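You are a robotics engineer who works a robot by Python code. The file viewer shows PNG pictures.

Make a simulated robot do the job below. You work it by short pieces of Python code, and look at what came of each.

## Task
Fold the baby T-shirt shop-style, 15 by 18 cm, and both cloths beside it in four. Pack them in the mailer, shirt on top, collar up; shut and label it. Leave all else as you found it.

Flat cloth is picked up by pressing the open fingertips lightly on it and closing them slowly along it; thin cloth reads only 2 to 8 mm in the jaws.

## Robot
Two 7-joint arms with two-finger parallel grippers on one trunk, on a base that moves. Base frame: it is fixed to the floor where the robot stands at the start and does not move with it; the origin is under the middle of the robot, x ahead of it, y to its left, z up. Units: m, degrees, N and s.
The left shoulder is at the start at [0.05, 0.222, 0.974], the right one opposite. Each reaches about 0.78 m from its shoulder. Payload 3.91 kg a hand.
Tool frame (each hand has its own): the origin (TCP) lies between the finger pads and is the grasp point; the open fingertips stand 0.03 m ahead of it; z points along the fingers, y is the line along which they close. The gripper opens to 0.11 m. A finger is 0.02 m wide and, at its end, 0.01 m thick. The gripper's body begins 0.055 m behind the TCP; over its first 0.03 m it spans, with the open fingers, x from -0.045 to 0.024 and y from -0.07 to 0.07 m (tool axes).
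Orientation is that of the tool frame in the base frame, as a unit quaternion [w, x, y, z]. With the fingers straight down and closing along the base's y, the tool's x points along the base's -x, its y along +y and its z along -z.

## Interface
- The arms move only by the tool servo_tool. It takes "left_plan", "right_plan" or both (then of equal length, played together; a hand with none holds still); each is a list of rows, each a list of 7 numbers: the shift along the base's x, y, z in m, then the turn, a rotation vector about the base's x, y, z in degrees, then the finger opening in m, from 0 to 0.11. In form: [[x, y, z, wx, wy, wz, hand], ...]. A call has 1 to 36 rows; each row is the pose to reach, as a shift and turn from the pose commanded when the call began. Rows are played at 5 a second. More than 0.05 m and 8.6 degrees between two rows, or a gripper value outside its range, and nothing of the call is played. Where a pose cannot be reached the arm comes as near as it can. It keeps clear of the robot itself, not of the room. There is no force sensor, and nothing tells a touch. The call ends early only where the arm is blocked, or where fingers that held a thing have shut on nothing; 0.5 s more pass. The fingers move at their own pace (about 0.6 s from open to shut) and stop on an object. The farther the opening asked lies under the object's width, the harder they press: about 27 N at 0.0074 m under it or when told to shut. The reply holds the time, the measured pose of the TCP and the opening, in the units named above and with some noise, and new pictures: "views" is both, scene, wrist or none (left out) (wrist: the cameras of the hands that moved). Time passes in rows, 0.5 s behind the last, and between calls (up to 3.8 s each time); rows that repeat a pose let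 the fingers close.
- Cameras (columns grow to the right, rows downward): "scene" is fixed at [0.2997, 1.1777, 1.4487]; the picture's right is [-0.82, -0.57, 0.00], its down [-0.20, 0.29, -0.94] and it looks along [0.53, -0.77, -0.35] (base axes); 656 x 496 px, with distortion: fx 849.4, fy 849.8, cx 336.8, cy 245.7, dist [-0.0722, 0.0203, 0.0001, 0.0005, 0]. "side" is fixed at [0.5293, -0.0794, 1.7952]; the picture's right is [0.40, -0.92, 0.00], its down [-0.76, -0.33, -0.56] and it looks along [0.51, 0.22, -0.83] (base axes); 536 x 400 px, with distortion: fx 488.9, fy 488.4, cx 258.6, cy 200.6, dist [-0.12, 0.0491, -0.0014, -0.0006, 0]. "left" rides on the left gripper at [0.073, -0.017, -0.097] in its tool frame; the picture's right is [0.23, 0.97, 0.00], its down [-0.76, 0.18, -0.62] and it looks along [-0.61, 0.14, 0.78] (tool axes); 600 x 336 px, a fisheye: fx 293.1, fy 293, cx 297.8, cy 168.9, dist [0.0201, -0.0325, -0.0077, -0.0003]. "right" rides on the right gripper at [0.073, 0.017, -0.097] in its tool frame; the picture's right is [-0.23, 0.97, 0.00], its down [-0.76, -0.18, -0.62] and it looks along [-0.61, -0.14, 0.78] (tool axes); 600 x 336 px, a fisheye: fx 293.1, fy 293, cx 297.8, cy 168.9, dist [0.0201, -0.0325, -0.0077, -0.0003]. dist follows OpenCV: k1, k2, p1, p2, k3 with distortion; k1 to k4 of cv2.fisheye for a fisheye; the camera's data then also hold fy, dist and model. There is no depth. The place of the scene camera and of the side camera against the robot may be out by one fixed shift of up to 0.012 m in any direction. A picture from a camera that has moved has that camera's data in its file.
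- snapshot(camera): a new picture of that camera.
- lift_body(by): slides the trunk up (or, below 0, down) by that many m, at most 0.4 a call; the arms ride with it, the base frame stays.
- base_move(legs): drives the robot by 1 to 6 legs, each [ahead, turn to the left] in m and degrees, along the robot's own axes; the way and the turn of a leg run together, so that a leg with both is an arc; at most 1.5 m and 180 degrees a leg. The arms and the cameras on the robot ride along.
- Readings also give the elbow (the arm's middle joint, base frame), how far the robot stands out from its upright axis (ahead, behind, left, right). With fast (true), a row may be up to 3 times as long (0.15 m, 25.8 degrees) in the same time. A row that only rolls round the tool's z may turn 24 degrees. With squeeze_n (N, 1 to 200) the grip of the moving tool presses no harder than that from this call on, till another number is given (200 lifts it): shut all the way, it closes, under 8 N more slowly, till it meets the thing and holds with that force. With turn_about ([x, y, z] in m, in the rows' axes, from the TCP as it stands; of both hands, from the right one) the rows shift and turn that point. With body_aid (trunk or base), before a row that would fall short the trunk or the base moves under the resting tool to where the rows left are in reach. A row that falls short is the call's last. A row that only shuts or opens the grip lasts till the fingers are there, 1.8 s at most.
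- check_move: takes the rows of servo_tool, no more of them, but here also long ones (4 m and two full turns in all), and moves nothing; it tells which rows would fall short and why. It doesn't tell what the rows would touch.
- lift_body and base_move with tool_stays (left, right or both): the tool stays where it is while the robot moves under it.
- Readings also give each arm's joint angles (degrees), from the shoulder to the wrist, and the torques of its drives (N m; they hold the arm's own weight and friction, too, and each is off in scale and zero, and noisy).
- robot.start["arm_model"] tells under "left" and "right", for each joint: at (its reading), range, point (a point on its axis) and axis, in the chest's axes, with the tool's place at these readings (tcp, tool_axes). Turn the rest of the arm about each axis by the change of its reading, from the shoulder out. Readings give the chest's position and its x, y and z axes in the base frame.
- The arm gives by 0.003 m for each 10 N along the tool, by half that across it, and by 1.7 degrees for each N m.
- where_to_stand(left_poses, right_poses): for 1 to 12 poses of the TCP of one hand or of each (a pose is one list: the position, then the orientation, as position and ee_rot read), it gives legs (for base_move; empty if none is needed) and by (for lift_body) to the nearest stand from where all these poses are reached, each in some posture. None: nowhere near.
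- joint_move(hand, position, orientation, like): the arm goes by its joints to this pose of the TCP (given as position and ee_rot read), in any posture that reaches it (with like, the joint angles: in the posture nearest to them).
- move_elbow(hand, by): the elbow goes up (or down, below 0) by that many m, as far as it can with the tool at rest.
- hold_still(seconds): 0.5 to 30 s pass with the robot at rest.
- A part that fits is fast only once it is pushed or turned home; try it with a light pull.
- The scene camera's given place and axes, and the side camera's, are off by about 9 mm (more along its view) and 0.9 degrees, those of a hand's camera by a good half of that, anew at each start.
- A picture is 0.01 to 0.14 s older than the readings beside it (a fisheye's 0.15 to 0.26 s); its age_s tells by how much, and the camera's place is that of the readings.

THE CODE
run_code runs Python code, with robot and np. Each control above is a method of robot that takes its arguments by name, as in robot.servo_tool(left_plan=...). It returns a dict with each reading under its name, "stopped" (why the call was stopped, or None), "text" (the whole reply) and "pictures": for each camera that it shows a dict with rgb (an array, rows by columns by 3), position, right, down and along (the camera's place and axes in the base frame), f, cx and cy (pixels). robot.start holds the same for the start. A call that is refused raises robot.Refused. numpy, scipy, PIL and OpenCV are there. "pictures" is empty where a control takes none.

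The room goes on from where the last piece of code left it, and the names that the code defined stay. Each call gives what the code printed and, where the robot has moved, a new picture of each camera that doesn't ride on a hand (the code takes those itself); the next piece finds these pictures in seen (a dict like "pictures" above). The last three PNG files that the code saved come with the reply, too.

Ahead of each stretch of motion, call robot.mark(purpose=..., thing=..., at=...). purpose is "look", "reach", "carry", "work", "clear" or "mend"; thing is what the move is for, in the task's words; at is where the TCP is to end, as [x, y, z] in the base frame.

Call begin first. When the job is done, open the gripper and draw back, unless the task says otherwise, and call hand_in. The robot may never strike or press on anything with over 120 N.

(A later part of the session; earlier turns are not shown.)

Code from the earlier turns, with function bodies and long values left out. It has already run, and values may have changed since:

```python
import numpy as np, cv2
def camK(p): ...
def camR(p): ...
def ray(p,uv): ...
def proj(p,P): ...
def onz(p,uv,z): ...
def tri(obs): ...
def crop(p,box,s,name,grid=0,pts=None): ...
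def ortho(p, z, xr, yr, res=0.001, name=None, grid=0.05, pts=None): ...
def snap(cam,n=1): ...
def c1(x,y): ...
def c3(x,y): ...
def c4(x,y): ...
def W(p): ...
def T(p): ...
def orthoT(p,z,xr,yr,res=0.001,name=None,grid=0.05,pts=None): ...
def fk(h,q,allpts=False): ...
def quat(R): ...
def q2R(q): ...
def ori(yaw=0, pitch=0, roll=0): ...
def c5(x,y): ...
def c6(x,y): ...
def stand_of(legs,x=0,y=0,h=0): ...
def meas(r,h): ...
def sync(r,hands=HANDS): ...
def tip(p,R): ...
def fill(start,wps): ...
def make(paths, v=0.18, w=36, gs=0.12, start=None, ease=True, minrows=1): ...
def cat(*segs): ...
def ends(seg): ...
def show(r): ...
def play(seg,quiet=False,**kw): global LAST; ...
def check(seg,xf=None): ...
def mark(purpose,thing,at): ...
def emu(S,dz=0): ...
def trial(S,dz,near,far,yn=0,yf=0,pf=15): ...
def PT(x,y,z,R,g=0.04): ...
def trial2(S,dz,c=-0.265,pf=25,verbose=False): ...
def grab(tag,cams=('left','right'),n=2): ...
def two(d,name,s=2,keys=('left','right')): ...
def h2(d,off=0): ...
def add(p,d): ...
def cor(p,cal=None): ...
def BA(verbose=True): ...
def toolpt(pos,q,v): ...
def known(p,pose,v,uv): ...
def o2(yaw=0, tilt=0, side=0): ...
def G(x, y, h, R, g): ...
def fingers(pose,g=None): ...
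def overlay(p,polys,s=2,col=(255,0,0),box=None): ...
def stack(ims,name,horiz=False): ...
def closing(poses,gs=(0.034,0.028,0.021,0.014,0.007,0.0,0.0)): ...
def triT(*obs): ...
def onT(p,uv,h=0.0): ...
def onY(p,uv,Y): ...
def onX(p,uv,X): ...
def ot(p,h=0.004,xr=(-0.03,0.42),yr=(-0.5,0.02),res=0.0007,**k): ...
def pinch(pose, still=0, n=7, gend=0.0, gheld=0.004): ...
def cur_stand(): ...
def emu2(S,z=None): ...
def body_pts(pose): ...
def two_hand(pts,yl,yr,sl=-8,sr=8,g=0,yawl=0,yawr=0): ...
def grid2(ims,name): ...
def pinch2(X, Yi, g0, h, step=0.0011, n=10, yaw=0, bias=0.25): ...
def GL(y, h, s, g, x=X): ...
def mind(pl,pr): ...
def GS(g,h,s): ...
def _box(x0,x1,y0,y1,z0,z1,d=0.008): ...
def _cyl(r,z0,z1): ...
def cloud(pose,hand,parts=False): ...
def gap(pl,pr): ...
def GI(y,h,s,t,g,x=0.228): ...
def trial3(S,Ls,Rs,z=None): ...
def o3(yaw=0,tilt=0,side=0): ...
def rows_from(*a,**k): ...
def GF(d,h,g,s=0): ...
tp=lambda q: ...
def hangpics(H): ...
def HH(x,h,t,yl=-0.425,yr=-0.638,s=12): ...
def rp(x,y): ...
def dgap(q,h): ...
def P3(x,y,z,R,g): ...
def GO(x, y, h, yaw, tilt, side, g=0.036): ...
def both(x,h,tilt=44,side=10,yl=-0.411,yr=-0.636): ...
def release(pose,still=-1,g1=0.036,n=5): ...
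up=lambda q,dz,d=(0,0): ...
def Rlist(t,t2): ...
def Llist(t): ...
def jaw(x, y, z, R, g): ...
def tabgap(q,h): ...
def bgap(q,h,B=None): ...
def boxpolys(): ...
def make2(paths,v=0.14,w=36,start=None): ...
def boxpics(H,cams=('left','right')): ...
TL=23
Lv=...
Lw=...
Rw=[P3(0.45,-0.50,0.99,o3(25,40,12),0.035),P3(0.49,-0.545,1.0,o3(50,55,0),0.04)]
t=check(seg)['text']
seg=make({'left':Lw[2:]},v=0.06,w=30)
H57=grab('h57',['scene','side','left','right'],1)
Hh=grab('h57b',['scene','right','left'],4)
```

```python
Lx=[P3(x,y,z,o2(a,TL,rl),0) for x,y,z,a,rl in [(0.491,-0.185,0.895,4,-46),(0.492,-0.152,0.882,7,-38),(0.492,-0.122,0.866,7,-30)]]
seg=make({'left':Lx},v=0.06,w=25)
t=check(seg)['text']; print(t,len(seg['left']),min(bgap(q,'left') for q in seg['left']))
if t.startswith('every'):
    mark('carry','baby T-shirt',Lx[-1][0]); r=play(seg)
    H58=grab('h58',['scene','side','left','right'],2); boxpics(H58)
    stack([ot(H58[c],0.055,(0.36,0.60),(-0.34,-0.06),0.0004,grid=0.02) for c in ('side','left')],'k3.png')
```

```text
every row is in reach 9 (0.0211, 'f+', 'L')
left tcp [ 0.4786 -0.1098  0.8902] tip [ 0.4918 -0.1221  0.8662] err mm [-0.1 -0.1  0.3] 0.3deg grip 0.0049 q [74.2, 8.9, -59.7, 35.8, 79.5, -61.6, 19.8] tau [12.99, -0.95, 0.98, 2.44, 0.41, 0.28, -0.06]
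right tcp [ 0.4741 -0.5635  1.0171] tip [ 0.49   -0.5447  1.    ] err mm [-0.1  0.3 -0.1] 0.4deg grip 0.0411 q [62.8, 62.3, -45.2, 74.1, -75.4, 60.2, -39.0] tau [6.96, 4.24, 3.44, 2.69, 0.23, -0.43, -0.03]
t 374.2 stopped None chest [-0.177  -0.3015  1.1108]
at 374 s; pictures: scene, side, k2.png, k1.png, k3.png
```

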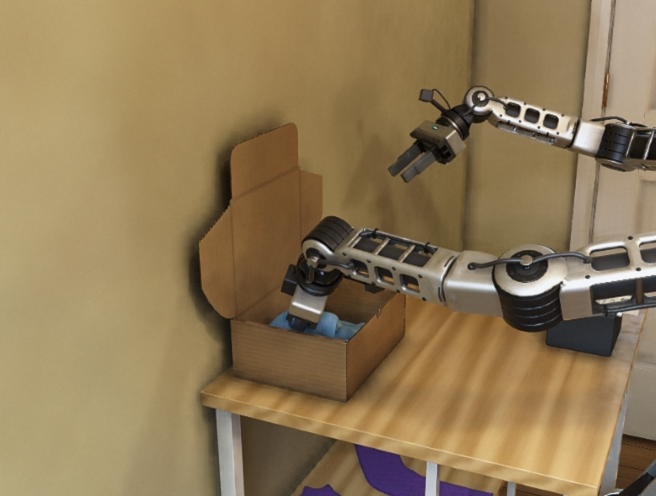

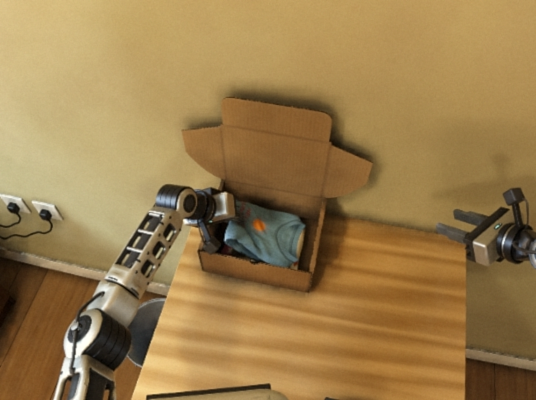

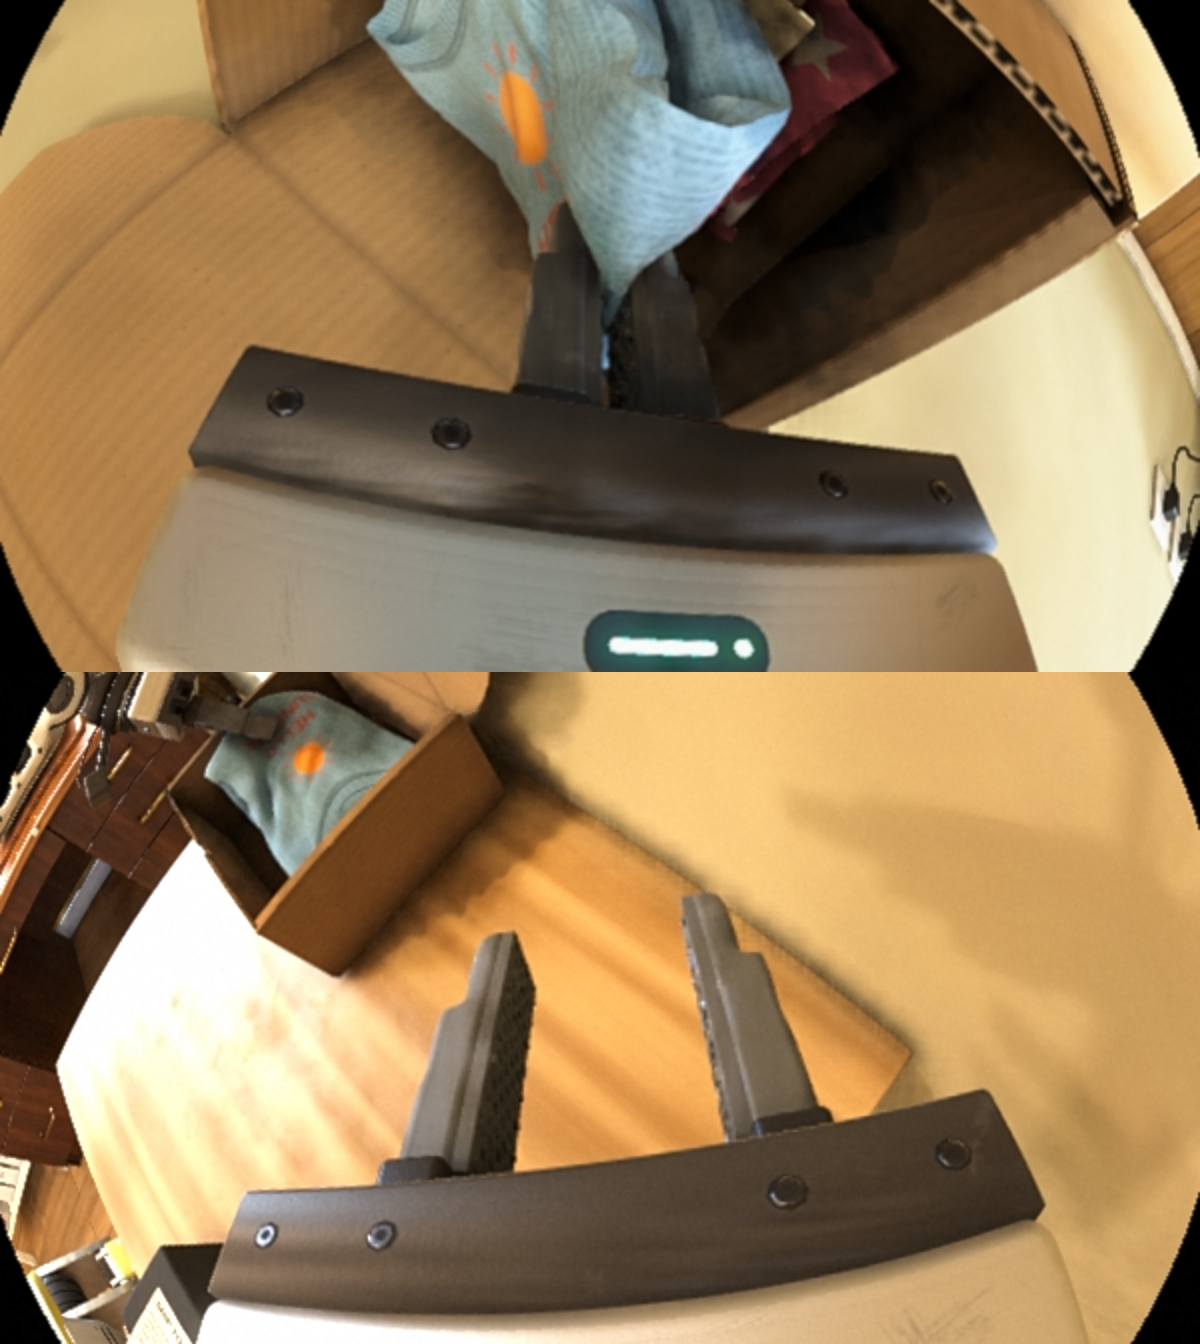

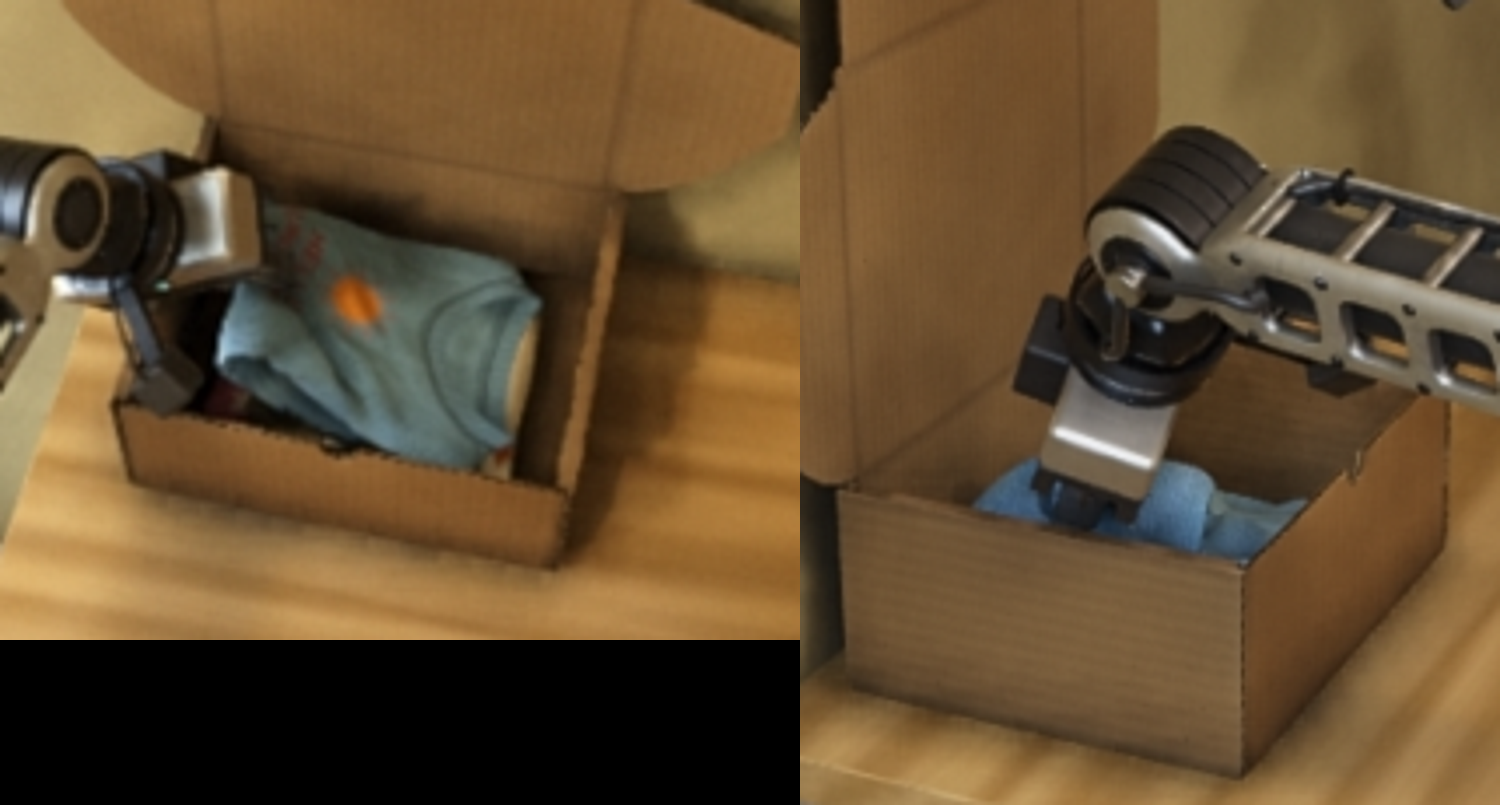

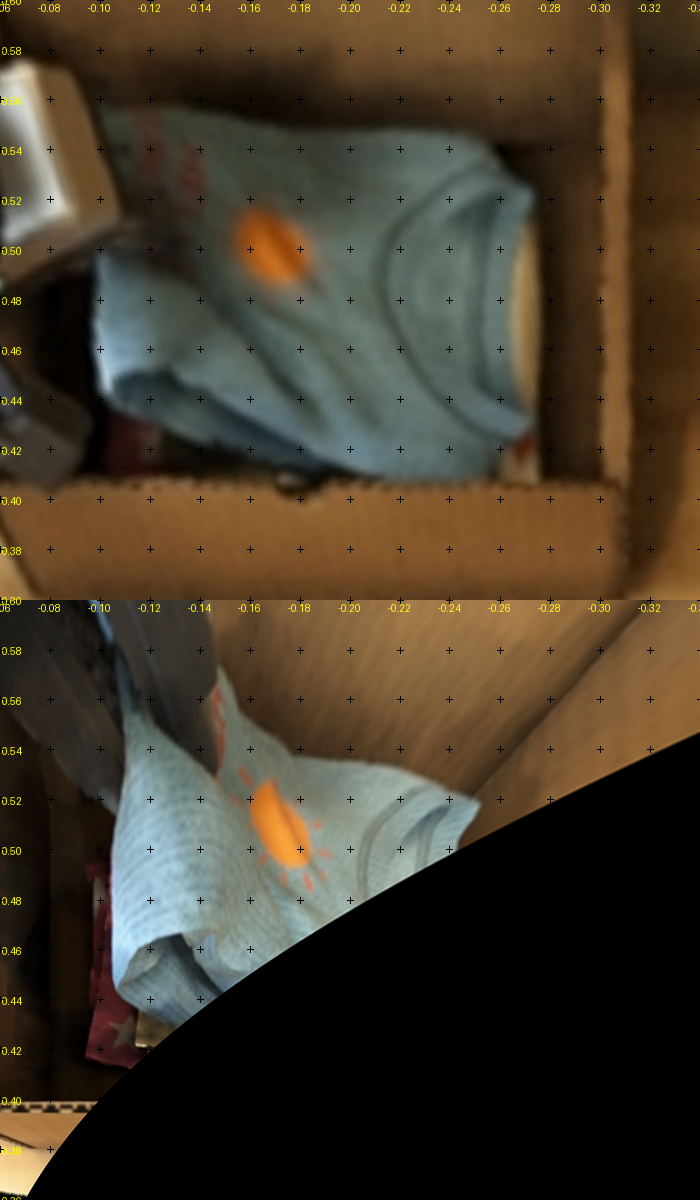

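```python
RLr=o2(3,TL,-21)
Ld=[P3(0.490,-0.120,0.856,o2(5,TL,-26),0),P3(0.488,-0.119,0.846,o2(4,TL,-23),0),P3(0.487,-0.119,0.838,RLr,0)]
Lo=[P3(0.487,-0.1215,0.839,RLr,0.014),P3(0.487,-0.125,0.841,RLr,0.026),P3(0.487,-0.126,0.848,RLr,0.034),P3(0.485,-0.122,0.866,RLr,0.034),P3(0.479,-0.114,0.893,RLr,0.034),P3(0.466,-0.10,0.922,RLr,0.034),P3(0.452,-0.08,0.945,o2(0,TL+2,-23),0.034),P3(0.445,-0.06,0.96,o2(-3,TL+4,-24),0.036)]
print([bgap(q,'left') for q in Ld+Lo])
seg={'left':Ld+Lo}; t=check(seg)['text']; print(t)
if t.startswith('every') and min(bgap(q,'left')[0] for q in Ld+Lo)>0.003:
    mark('carry','baby T-shirt',Ld[-1][0]); r=play(seg)
    H59=grab('h59',['scene','side','left','right'],2); boxpics(H59)
    stack([ot(H59[c],0.05,(0.36,0.60),(-0.34,-0.06),0.0004,grid=0.02) for c in ('side','left')],'k3.png')
```

```text
[(0.0173, 'f+', 'L'), (0.0148, 'f+', 'L'), (0.0113, 'rail', 'L'), (0.0093, 'f+', 'L'), (0.0074, 'f+', 'L'), (0.0066, 'f+', 'L'), (0.0087, 'f+', 'L'), (0.0175, 'f+', 'L'), (0.0322, 'f+', 'L'), (0.0538, 'f+', 'L'), (0.0724, 'f+', 'L')]
every row is in reach
left tcp [ 0.432  -0.0485  0.9848] tip [ 0.445  -0.06    0.9603] err mm [ 0.  -0.1  0.4] 0.3deg grip 0.0371 q [78.9, 25.8, -59.7, 59.4, 82.1, -73.7, 19.9] tau [11.42, -0.28, 2.69, 1.75, 0.43, 0.27, -0.08]
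right tcp [ 0.4742 -0.5636  1.017 ] tip [ 0.4901 -0.5447  0.9999] err mm [ 0.   0.2 -0.2] 0.5deg grip 0.0411 q [62.8, 62.3, -45.2, 74.0, -75.4, 60.2, -39.0] tau [6.99, 4.35, 3.64, 2.58, 0.17, -0.48, 0.05]
t 377.0 stopped None chest [-0.1769 -0.3016  1.1107]
at 377 s; pictures: scene, side, k2.png, k1.png, k3.png
```

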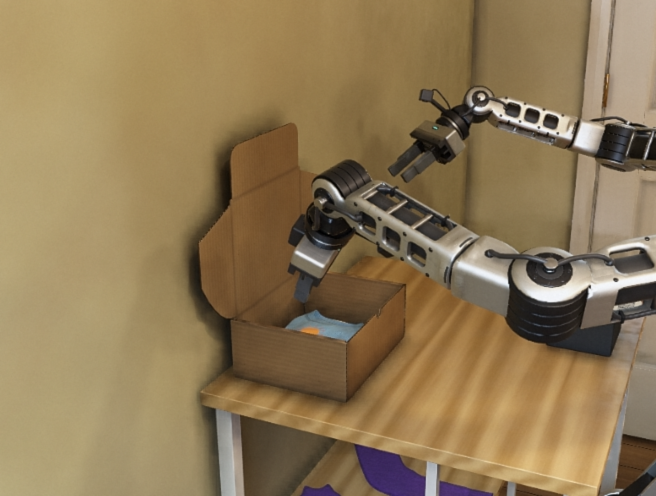

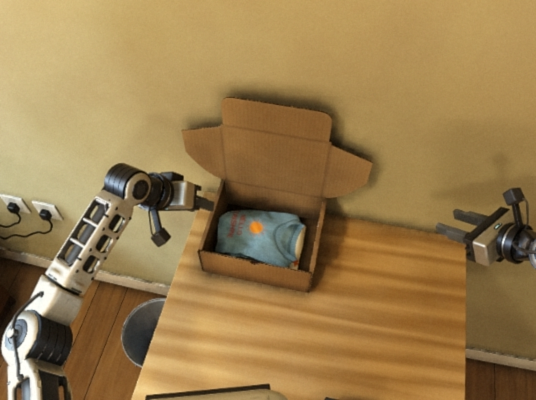

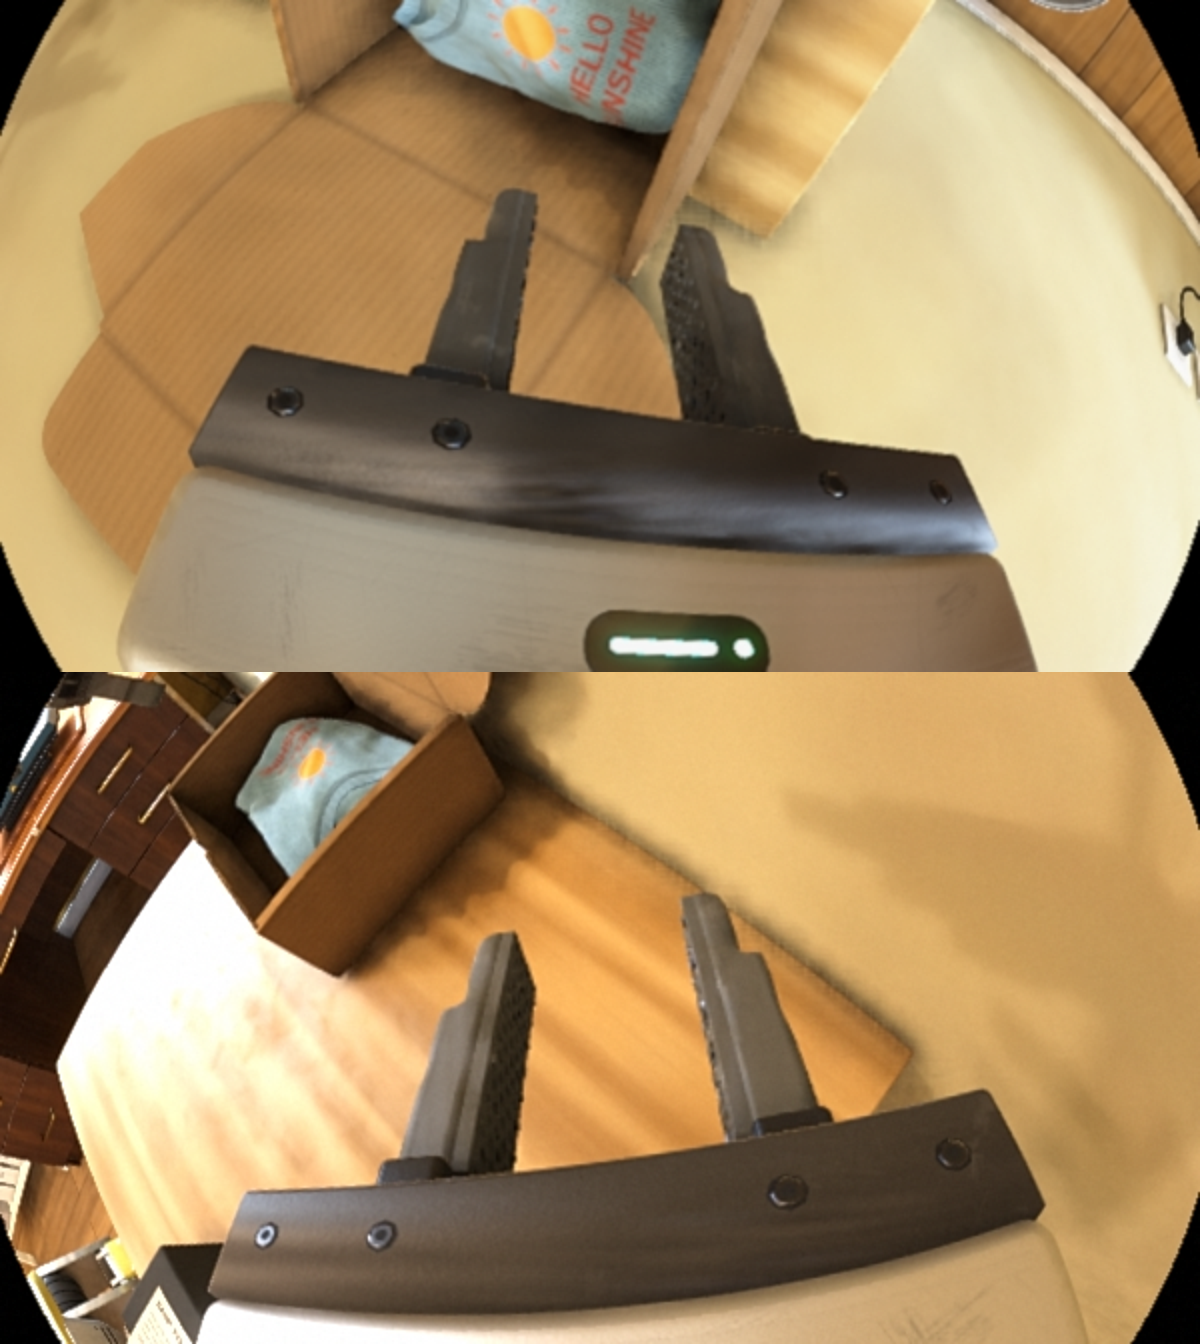

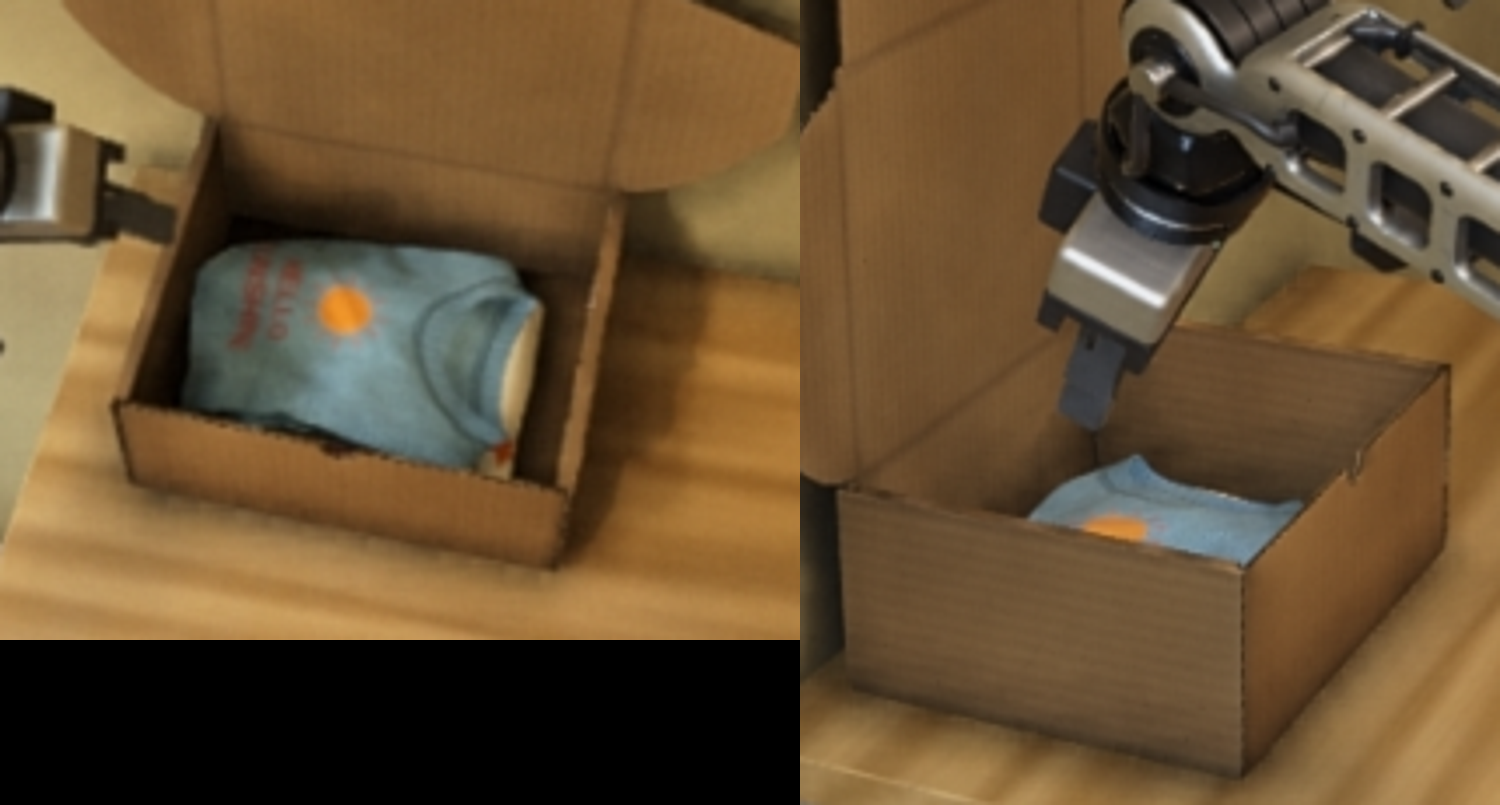

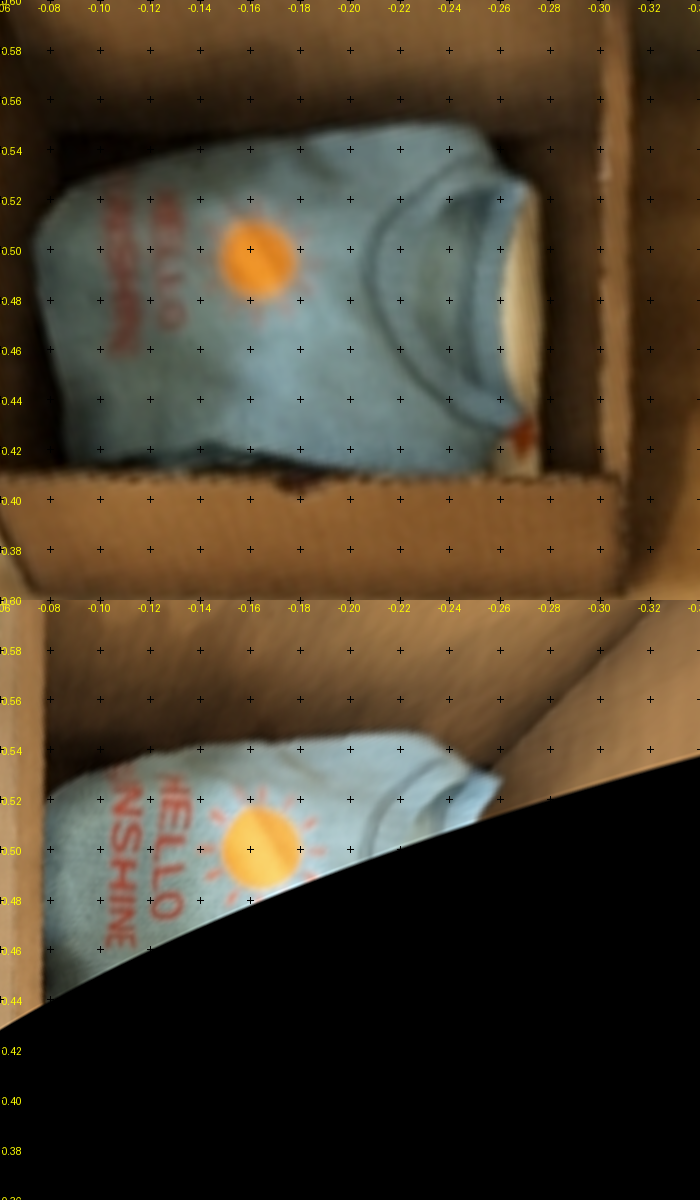

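```python
Hh=grab('h59b',['scene','side','right','left'],4)
crop(Hh['side'],(195,190,325,290),9,'k1.png',grid=10); crop(Hh['right'],(80,0,240,130),7,'k2.png',grid=10); crop(Hh['left'],(170,0,400,100),5,'k3.png',grid=10)
print([T(Hh[c]['position']).round(3) for c in Hh])
```

```text
[array([-0.075,  0.976,  1.449]), array([-0.07 , -0.302,  1.795]), array([ 0.463, -0.604,  1.131]), array([ 0.322, -0.038,  1.041])]
at 377 s; pictures: k1.png, k2.png, k3.png
```

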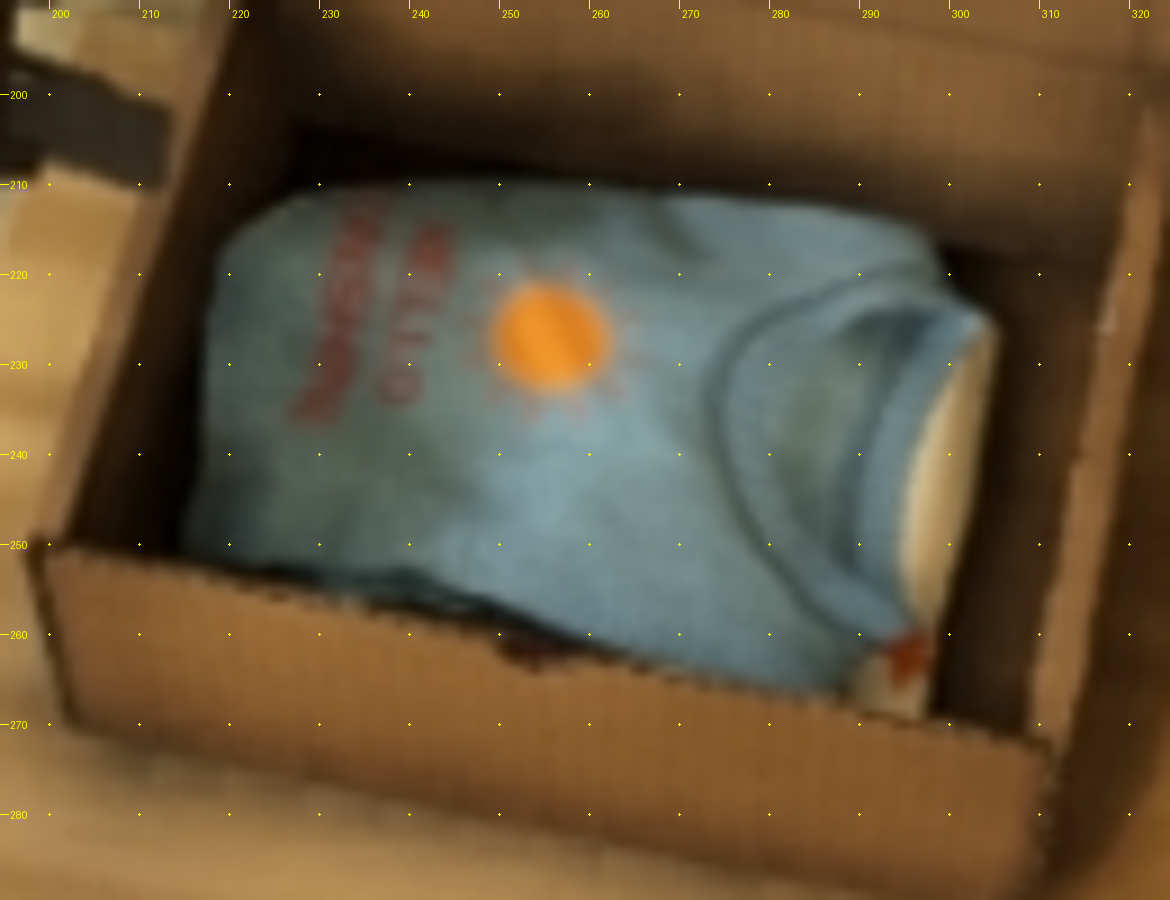

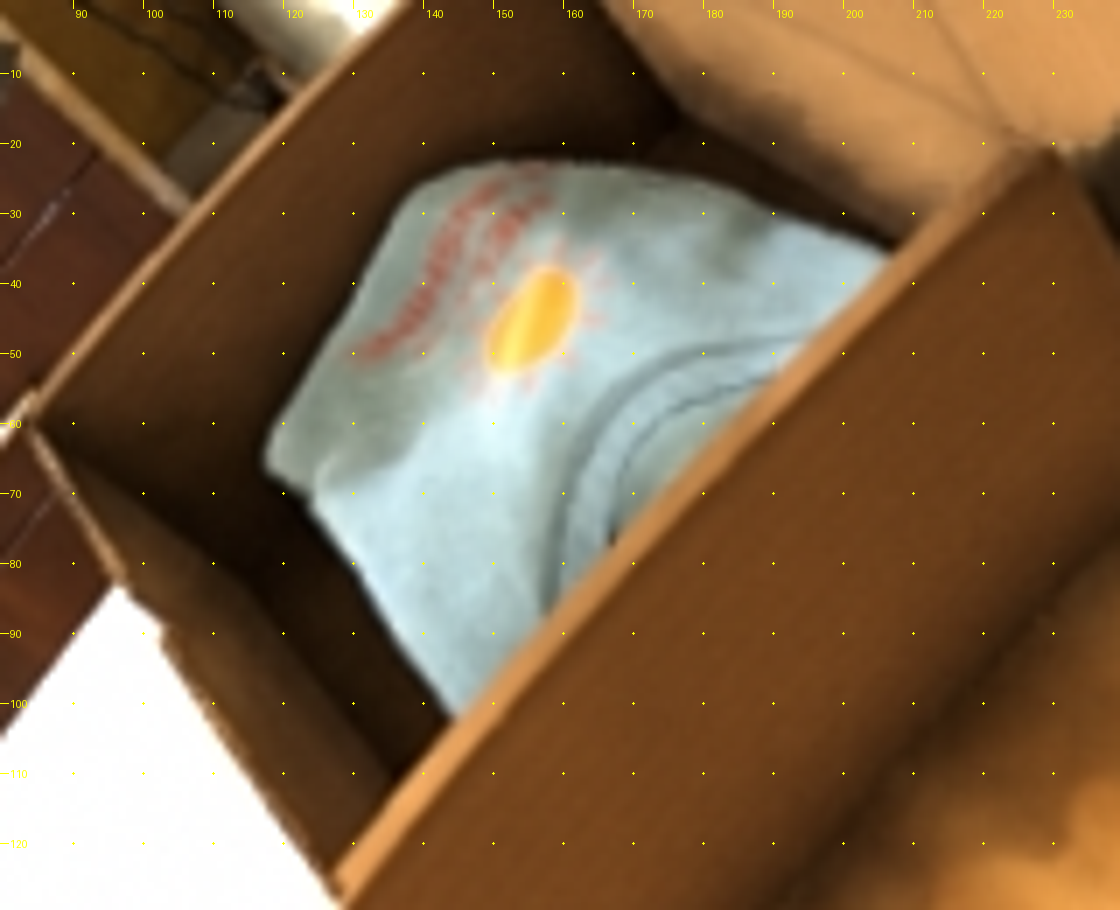

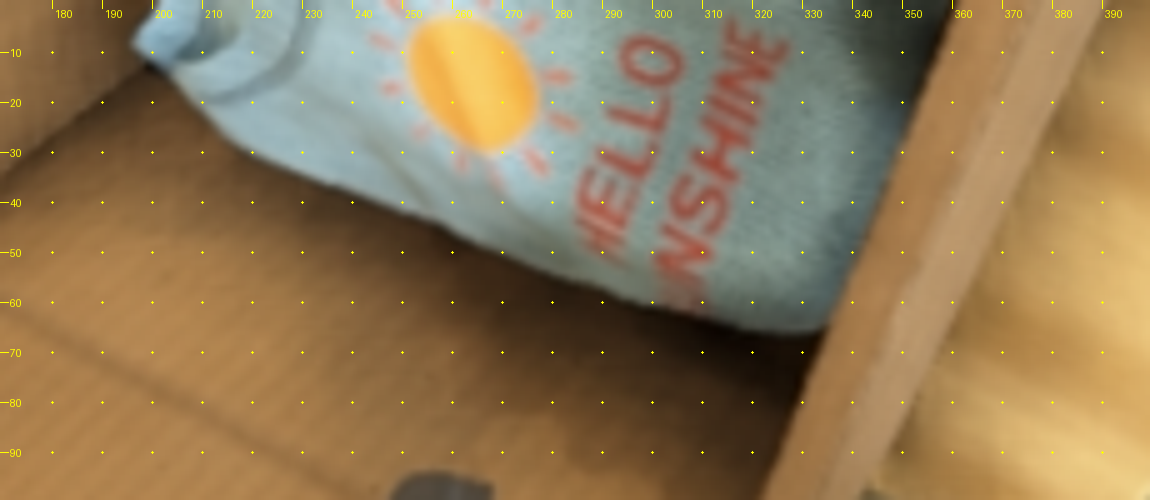

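```python
s,rr,l,sc=Hh['side'],Hh['right'],Hh['left'],Hh['scene']
print('sun',triT((s,(255.7,227)),(rr,(155.5,45)),(l,(264,16))))
print('O',triT((s,(239,232)),(l,(300.5,11.5))))
print('E',triT((s,(229.5,235)),(rr,(133,49.5)),(l,(321,8))))
print('near loop corner',triT((s,(215.5,250)),(rr,(117.5,66))))
print('far collar tip',triT((s,(304,224.5)),(l,(196,8)),(sc,(220+(1138-800)/3.5,180+456/3.5))))
print('neck front',triT((s,(273.5,235)),(rr,(164,61))))
for h in (0.03,0.04,0.05): print(h,onT(s,(218.3,218),h),onT(s,(217,232),h),onT(s,(296,260),h))
```

```text
sun (array([ 0.4947, -0.1625,  0.833 ]), array([1.1, 1.5, 2.3]))
O (array([ 0.4782, -0.1274,  0.8255]), array([1.1, 1.1]))
E (array([ 0.4626, -0.1085,  0.8285]), array([0.5, 1.6, 1.5]))
near loop corner (array([ 0.4202, -0.0872,  0.8184]), array([3., 3.]))
far collar tip (array([ 0.5353, -0.2702,  0.8176]), array([1., 2., 1.]))
neck front (array([ 0.4832, -0.2079,  0.829 ]), array([1., 1.]))
0.03 [ 0.5135 -0.0667  0.809 ] [ 0.4752 -0.0741  0.809 ] [ 0.4425 -0.2685  0.809 ]
0.04 [ 0.5075 -0.0692  0.819 ] [ 0.4696 -0.0765  0.819 ] [ 0.4373 -0.269   0.819 ]
0.05 [ 0.5016 -0.0717  0.829 ] [ 0.4641 -0.0789  0.829 ] [ 0.4321 -0.2694  0.829 ]
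at 377 s; pictures: none, as the robot has not moved
```

```python
for uv in [(359,2),(340,52),(322,99),(389,3),(362,55),(339,99)]: print(uv,onT(l,uv,0.098))
for uv in [(138,0),(85,59),(134,0),(83,57),(225,21),(126,124),(229,21),(128,128)]: print('r',uv,onT(rr,uv,0.098))
print('left wall far end',triT((l,(312,140)),(s,(222.5,180))))
import itertools
c=cloud((np.zeros(3),np.eye(3),0.0),'left',True)['f+']
for z in np.unique(c[:,2].round(3))[::2]: 
    m=c[np.abs(c[:,2]-z)<1e-3]; print(round(z,3),m[:,1].max().round(3),m[:,0].max().round(3),end=' | ')
stack([overlay(l,boxpolys()+[np.array([[0.385,-0.071,0.877],[0.578,-0.071,0.877]])],3,box=(100,0,480,180)),overlay(rr,boxpolys()+[np.array([[0.385,-0.071,0.877],[0.578,-0.071,0.877]]),np.array([[0.385,-0.301,0.877],[0.578,-0.301,0.877]])],5,box=(70,0,280,160))],'k1.png')
```

```text
(359, 2) [ 0.4144 -0.0689  0.877 ]
(340, 52) [ 0.461  -0.0688  0.877 ]
(322, 99) [ 0.5196 -0.0687  0.877 ]
(389, 3) [ 0.4049 -0.0512  0.877 ]
(362, 55) [ 0.4536 -0.0529  0.877 ]
(339, 99) [ 0.5085 -0.0548  0.877 ]
r (138, 0) [ 0.5329 -0.0666  0.877 ]
r (85, 59) [ 0.3875 -0.0679  0.877 ]
r (134, 0) [ 0.5289 -0.0528  0.877 ]
r (83, 57) [ 0.3861 -0.0539  0.877 ]
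r (225, 21) [ 0.5728 -0.3017  0.877 ]
r (126, 124) [ 0.3847 -0.2965  0.877 ]
r (229, 21) [ 0.5756 -0.3073  0.877 ]
r (128, 128) [ 0.3837 -0.3049  0.877 ]
left wall far end (array([ 0.5749, -0.064 ,  0.8832]), array([2.9, 2.9]))
-0.055 0.018 0.012 | -0.043 0.018 0.012 | -0.031 0.018 0.012 | -0.02 0.018 0.012 | -0.008 0.018 0.012 | 0.004 0.018 0.012 | 0.015 0.01 0.01 | 0.025 0.01 0.01 |
at 377 s; pictures: k1.png
```

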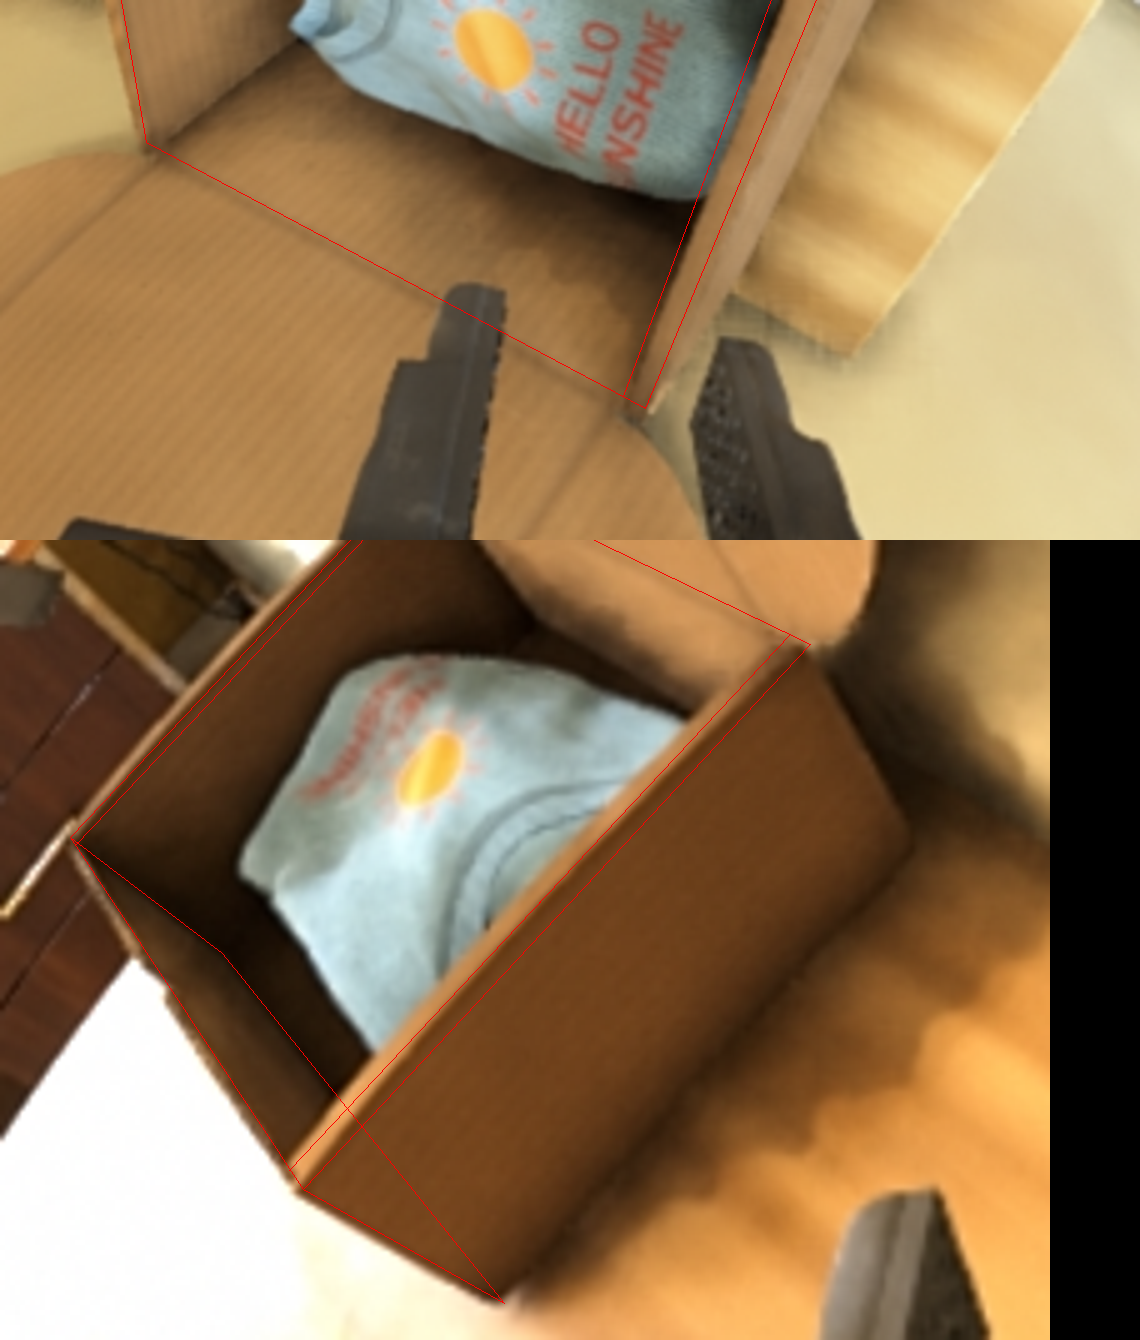

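```python
BOX={'L':([0.385,-0.069,0.78],[0.578,-0.060,0.878]),'R':([0.385,-0.308,0.78],[0.578,-0.299,0.878]),'F':([0.384,-0.308,0.78],[0.389,-0.060,0.878]),
     'B':([0.573,-0.308,0.78],[0.58,-0.060,1.17]),'flaps':([0.572,-0.39,0.88],[0.582,0.018,1.07]),'floor':([0.385,-0.31,0.78],[0.578,-0.062,0.784])}
def fing(x,ypad,z,tilt,g=0.10,roll=0):
    R=o2(0,tilt,roll); c=np.array([x,ypad,z])+R[:,1]*g/2
    return P3(c[0],c[1],c[2],R,g)
La=[fing(0.432,-0.075,0.925,20,0.075,-12),fing(0.420,-0.0722,0.89,14,0.10),fing(0.423,-0.0718,0.845,13),fing(0.426,-0.0718,0.808,13)]
Lb=[fing(0.445,-0.073,0.809,16),fing(0.475,-0.077,0.812,21),fing(0.507,-0.081,0.815,26)]
Lc=[fing(0.505,-0.075,0.822,26),fing(0.495,-0.072,0.85,24)]
print([bgap(q,'left') for q in La+Lb+Lc]); print(check({'left':La+Lb+Lc})['text'])
```

```text
[(0.0442, 'f-', 'L'), (0.0101, 'f-', 'L'), (0.0028, 'f-', 'L'), (0.0028, 'f-', 'L'), (0.004, 'f-', 'L'), (0.0048, 'rail', 'L'), (0.0029, 'rail', 'L'), (0.006, 'f-', 'L'), (0.003, 'f-', 'L')]
left hand would fall short: row 7 (row 7: the arm is stretched; short by 0.005 m and 1.0 degrees; another posture of the arm reaches the last pose; with body_aid the robot looks for a place from which the rows are in reach)
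at 377 s; pictures: scene, side
```

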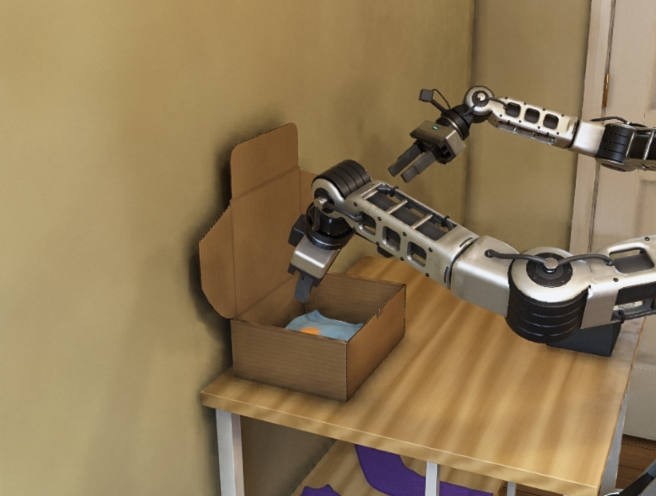

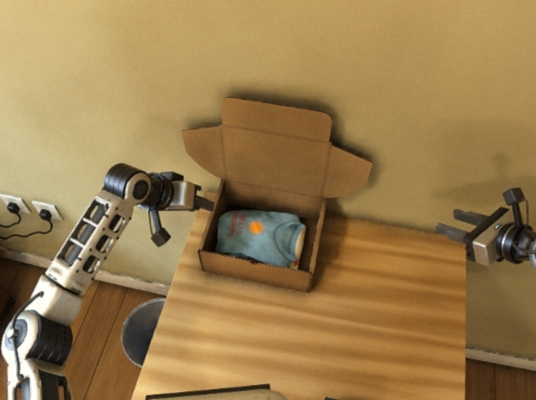

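```python
Rg=o2(0,14,0)
La=[P3(0.442,-0.0635,0.915,o2(0,19,-8),0.04),P3(0.442,-0.0645,0.88,Rg,0.036),P3(0.445,-0.0645,0.848,Rg,0.032)]
seg=make({'left':La},v=0.10,w=34)
cl=[P3(0.445,-0.0645,0.848,Rg,g) for g in (0.02,0.0,0.0)]
pull=make({'left':[P3(0.335,-0.0945,0.8485,Rg,0)]},v=0.08,start={'left':cl[-1]})
print([bgap(q,'left') for q in La],check({'left':La+pull['left'][-1:]})['text'],len(pull['left']))
mark('reach','mailer',La[-1][0]); seg['left']+=cl; r=play(seg,squeeze_n=25)
if 0.004<r['left_grip_width']<0.014:
    mark('carry','mailer',pull['left'][-1][0]); r=play(pull)
H60=grab('h60',['scene','side','left','right'],2)
def shiftpolys(dx,dy): return [p+np.array([dx,dy,0]) for p in boxpolys()]
stack([overlay(H60['side'],shiftpolys(-0.11,-0.028),4,box=(170,100,400,345)),overlay(H60['scene'],shiftpolys(-0.11,-0.028),3,box=(250,110,490,430))],'k1.png',True)
two(H60,'k2.png',2)
```

```text
[(0.0348, 'f+', 'L'), (0.0135, 'f-', 'L'), (0.0115, 'f-', 'L')] every row is in reach 9
left tcp [ 0.4372 -0.0642  0.8768] tip [ 0.4445 -0.0641  0.8477] err mm [-0.5  0.3 -0.3] 0.2deg grip 0.0092 q [79.1, 9.7, -73.4, 41.2, 67.1, -78.1, 19.4] tau [12.41, -0.69, 1.57, 1.51, 0.13, 0.16, -0.14]
right tcp [ 0.4741 -0.5635  1.0172] tip [ 0.49   -0.5447  1.0001] err mm [-0.1  0.3 -0. ] 0.4deg grip 0.0411 q [62.8, 62.3, -45.2, 74.0, -75.4, 60.2, -39.0] tau [6.26, 4.69, 3.43, 2.64, 0.23, -0.45, 0.06]
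t 379.8 stopped None chest [-0.1771 -0.3014  1.1107]
left tcp [ 0.3282 -0.0947  0.8773] tip [ 0.3355 -0.0946  0.8482] err mm [ 0.4 -0.2 -0.3] 0.2deg grip 0.0092 q [74.1, 28.1, -76.2, 86.5, 65.5, -85.3, 45.5] tau [10.97, -0.6, 3.23, 1.08, 0.02, 0.01, -0.23]
right tcp [ 0.4742 -0.5635  1.0171] tip [ 0.4901 -0.5447  1.    ] err mm [ 0.   0.3 -0.1] 0.4deg grip 0.0411 q [62.8, 62.3, -45.2, 74.0, -75.4, 60.2, -39.0] tau [6.7, 4.33, 3.6, 2.63, 0.18, -0.42, -0.06]
t 382.0 stopped None chest [-0.1769 -0.3014  1.1107]
at 382 s; pictures: scene, side, k1.png, k2.png
```

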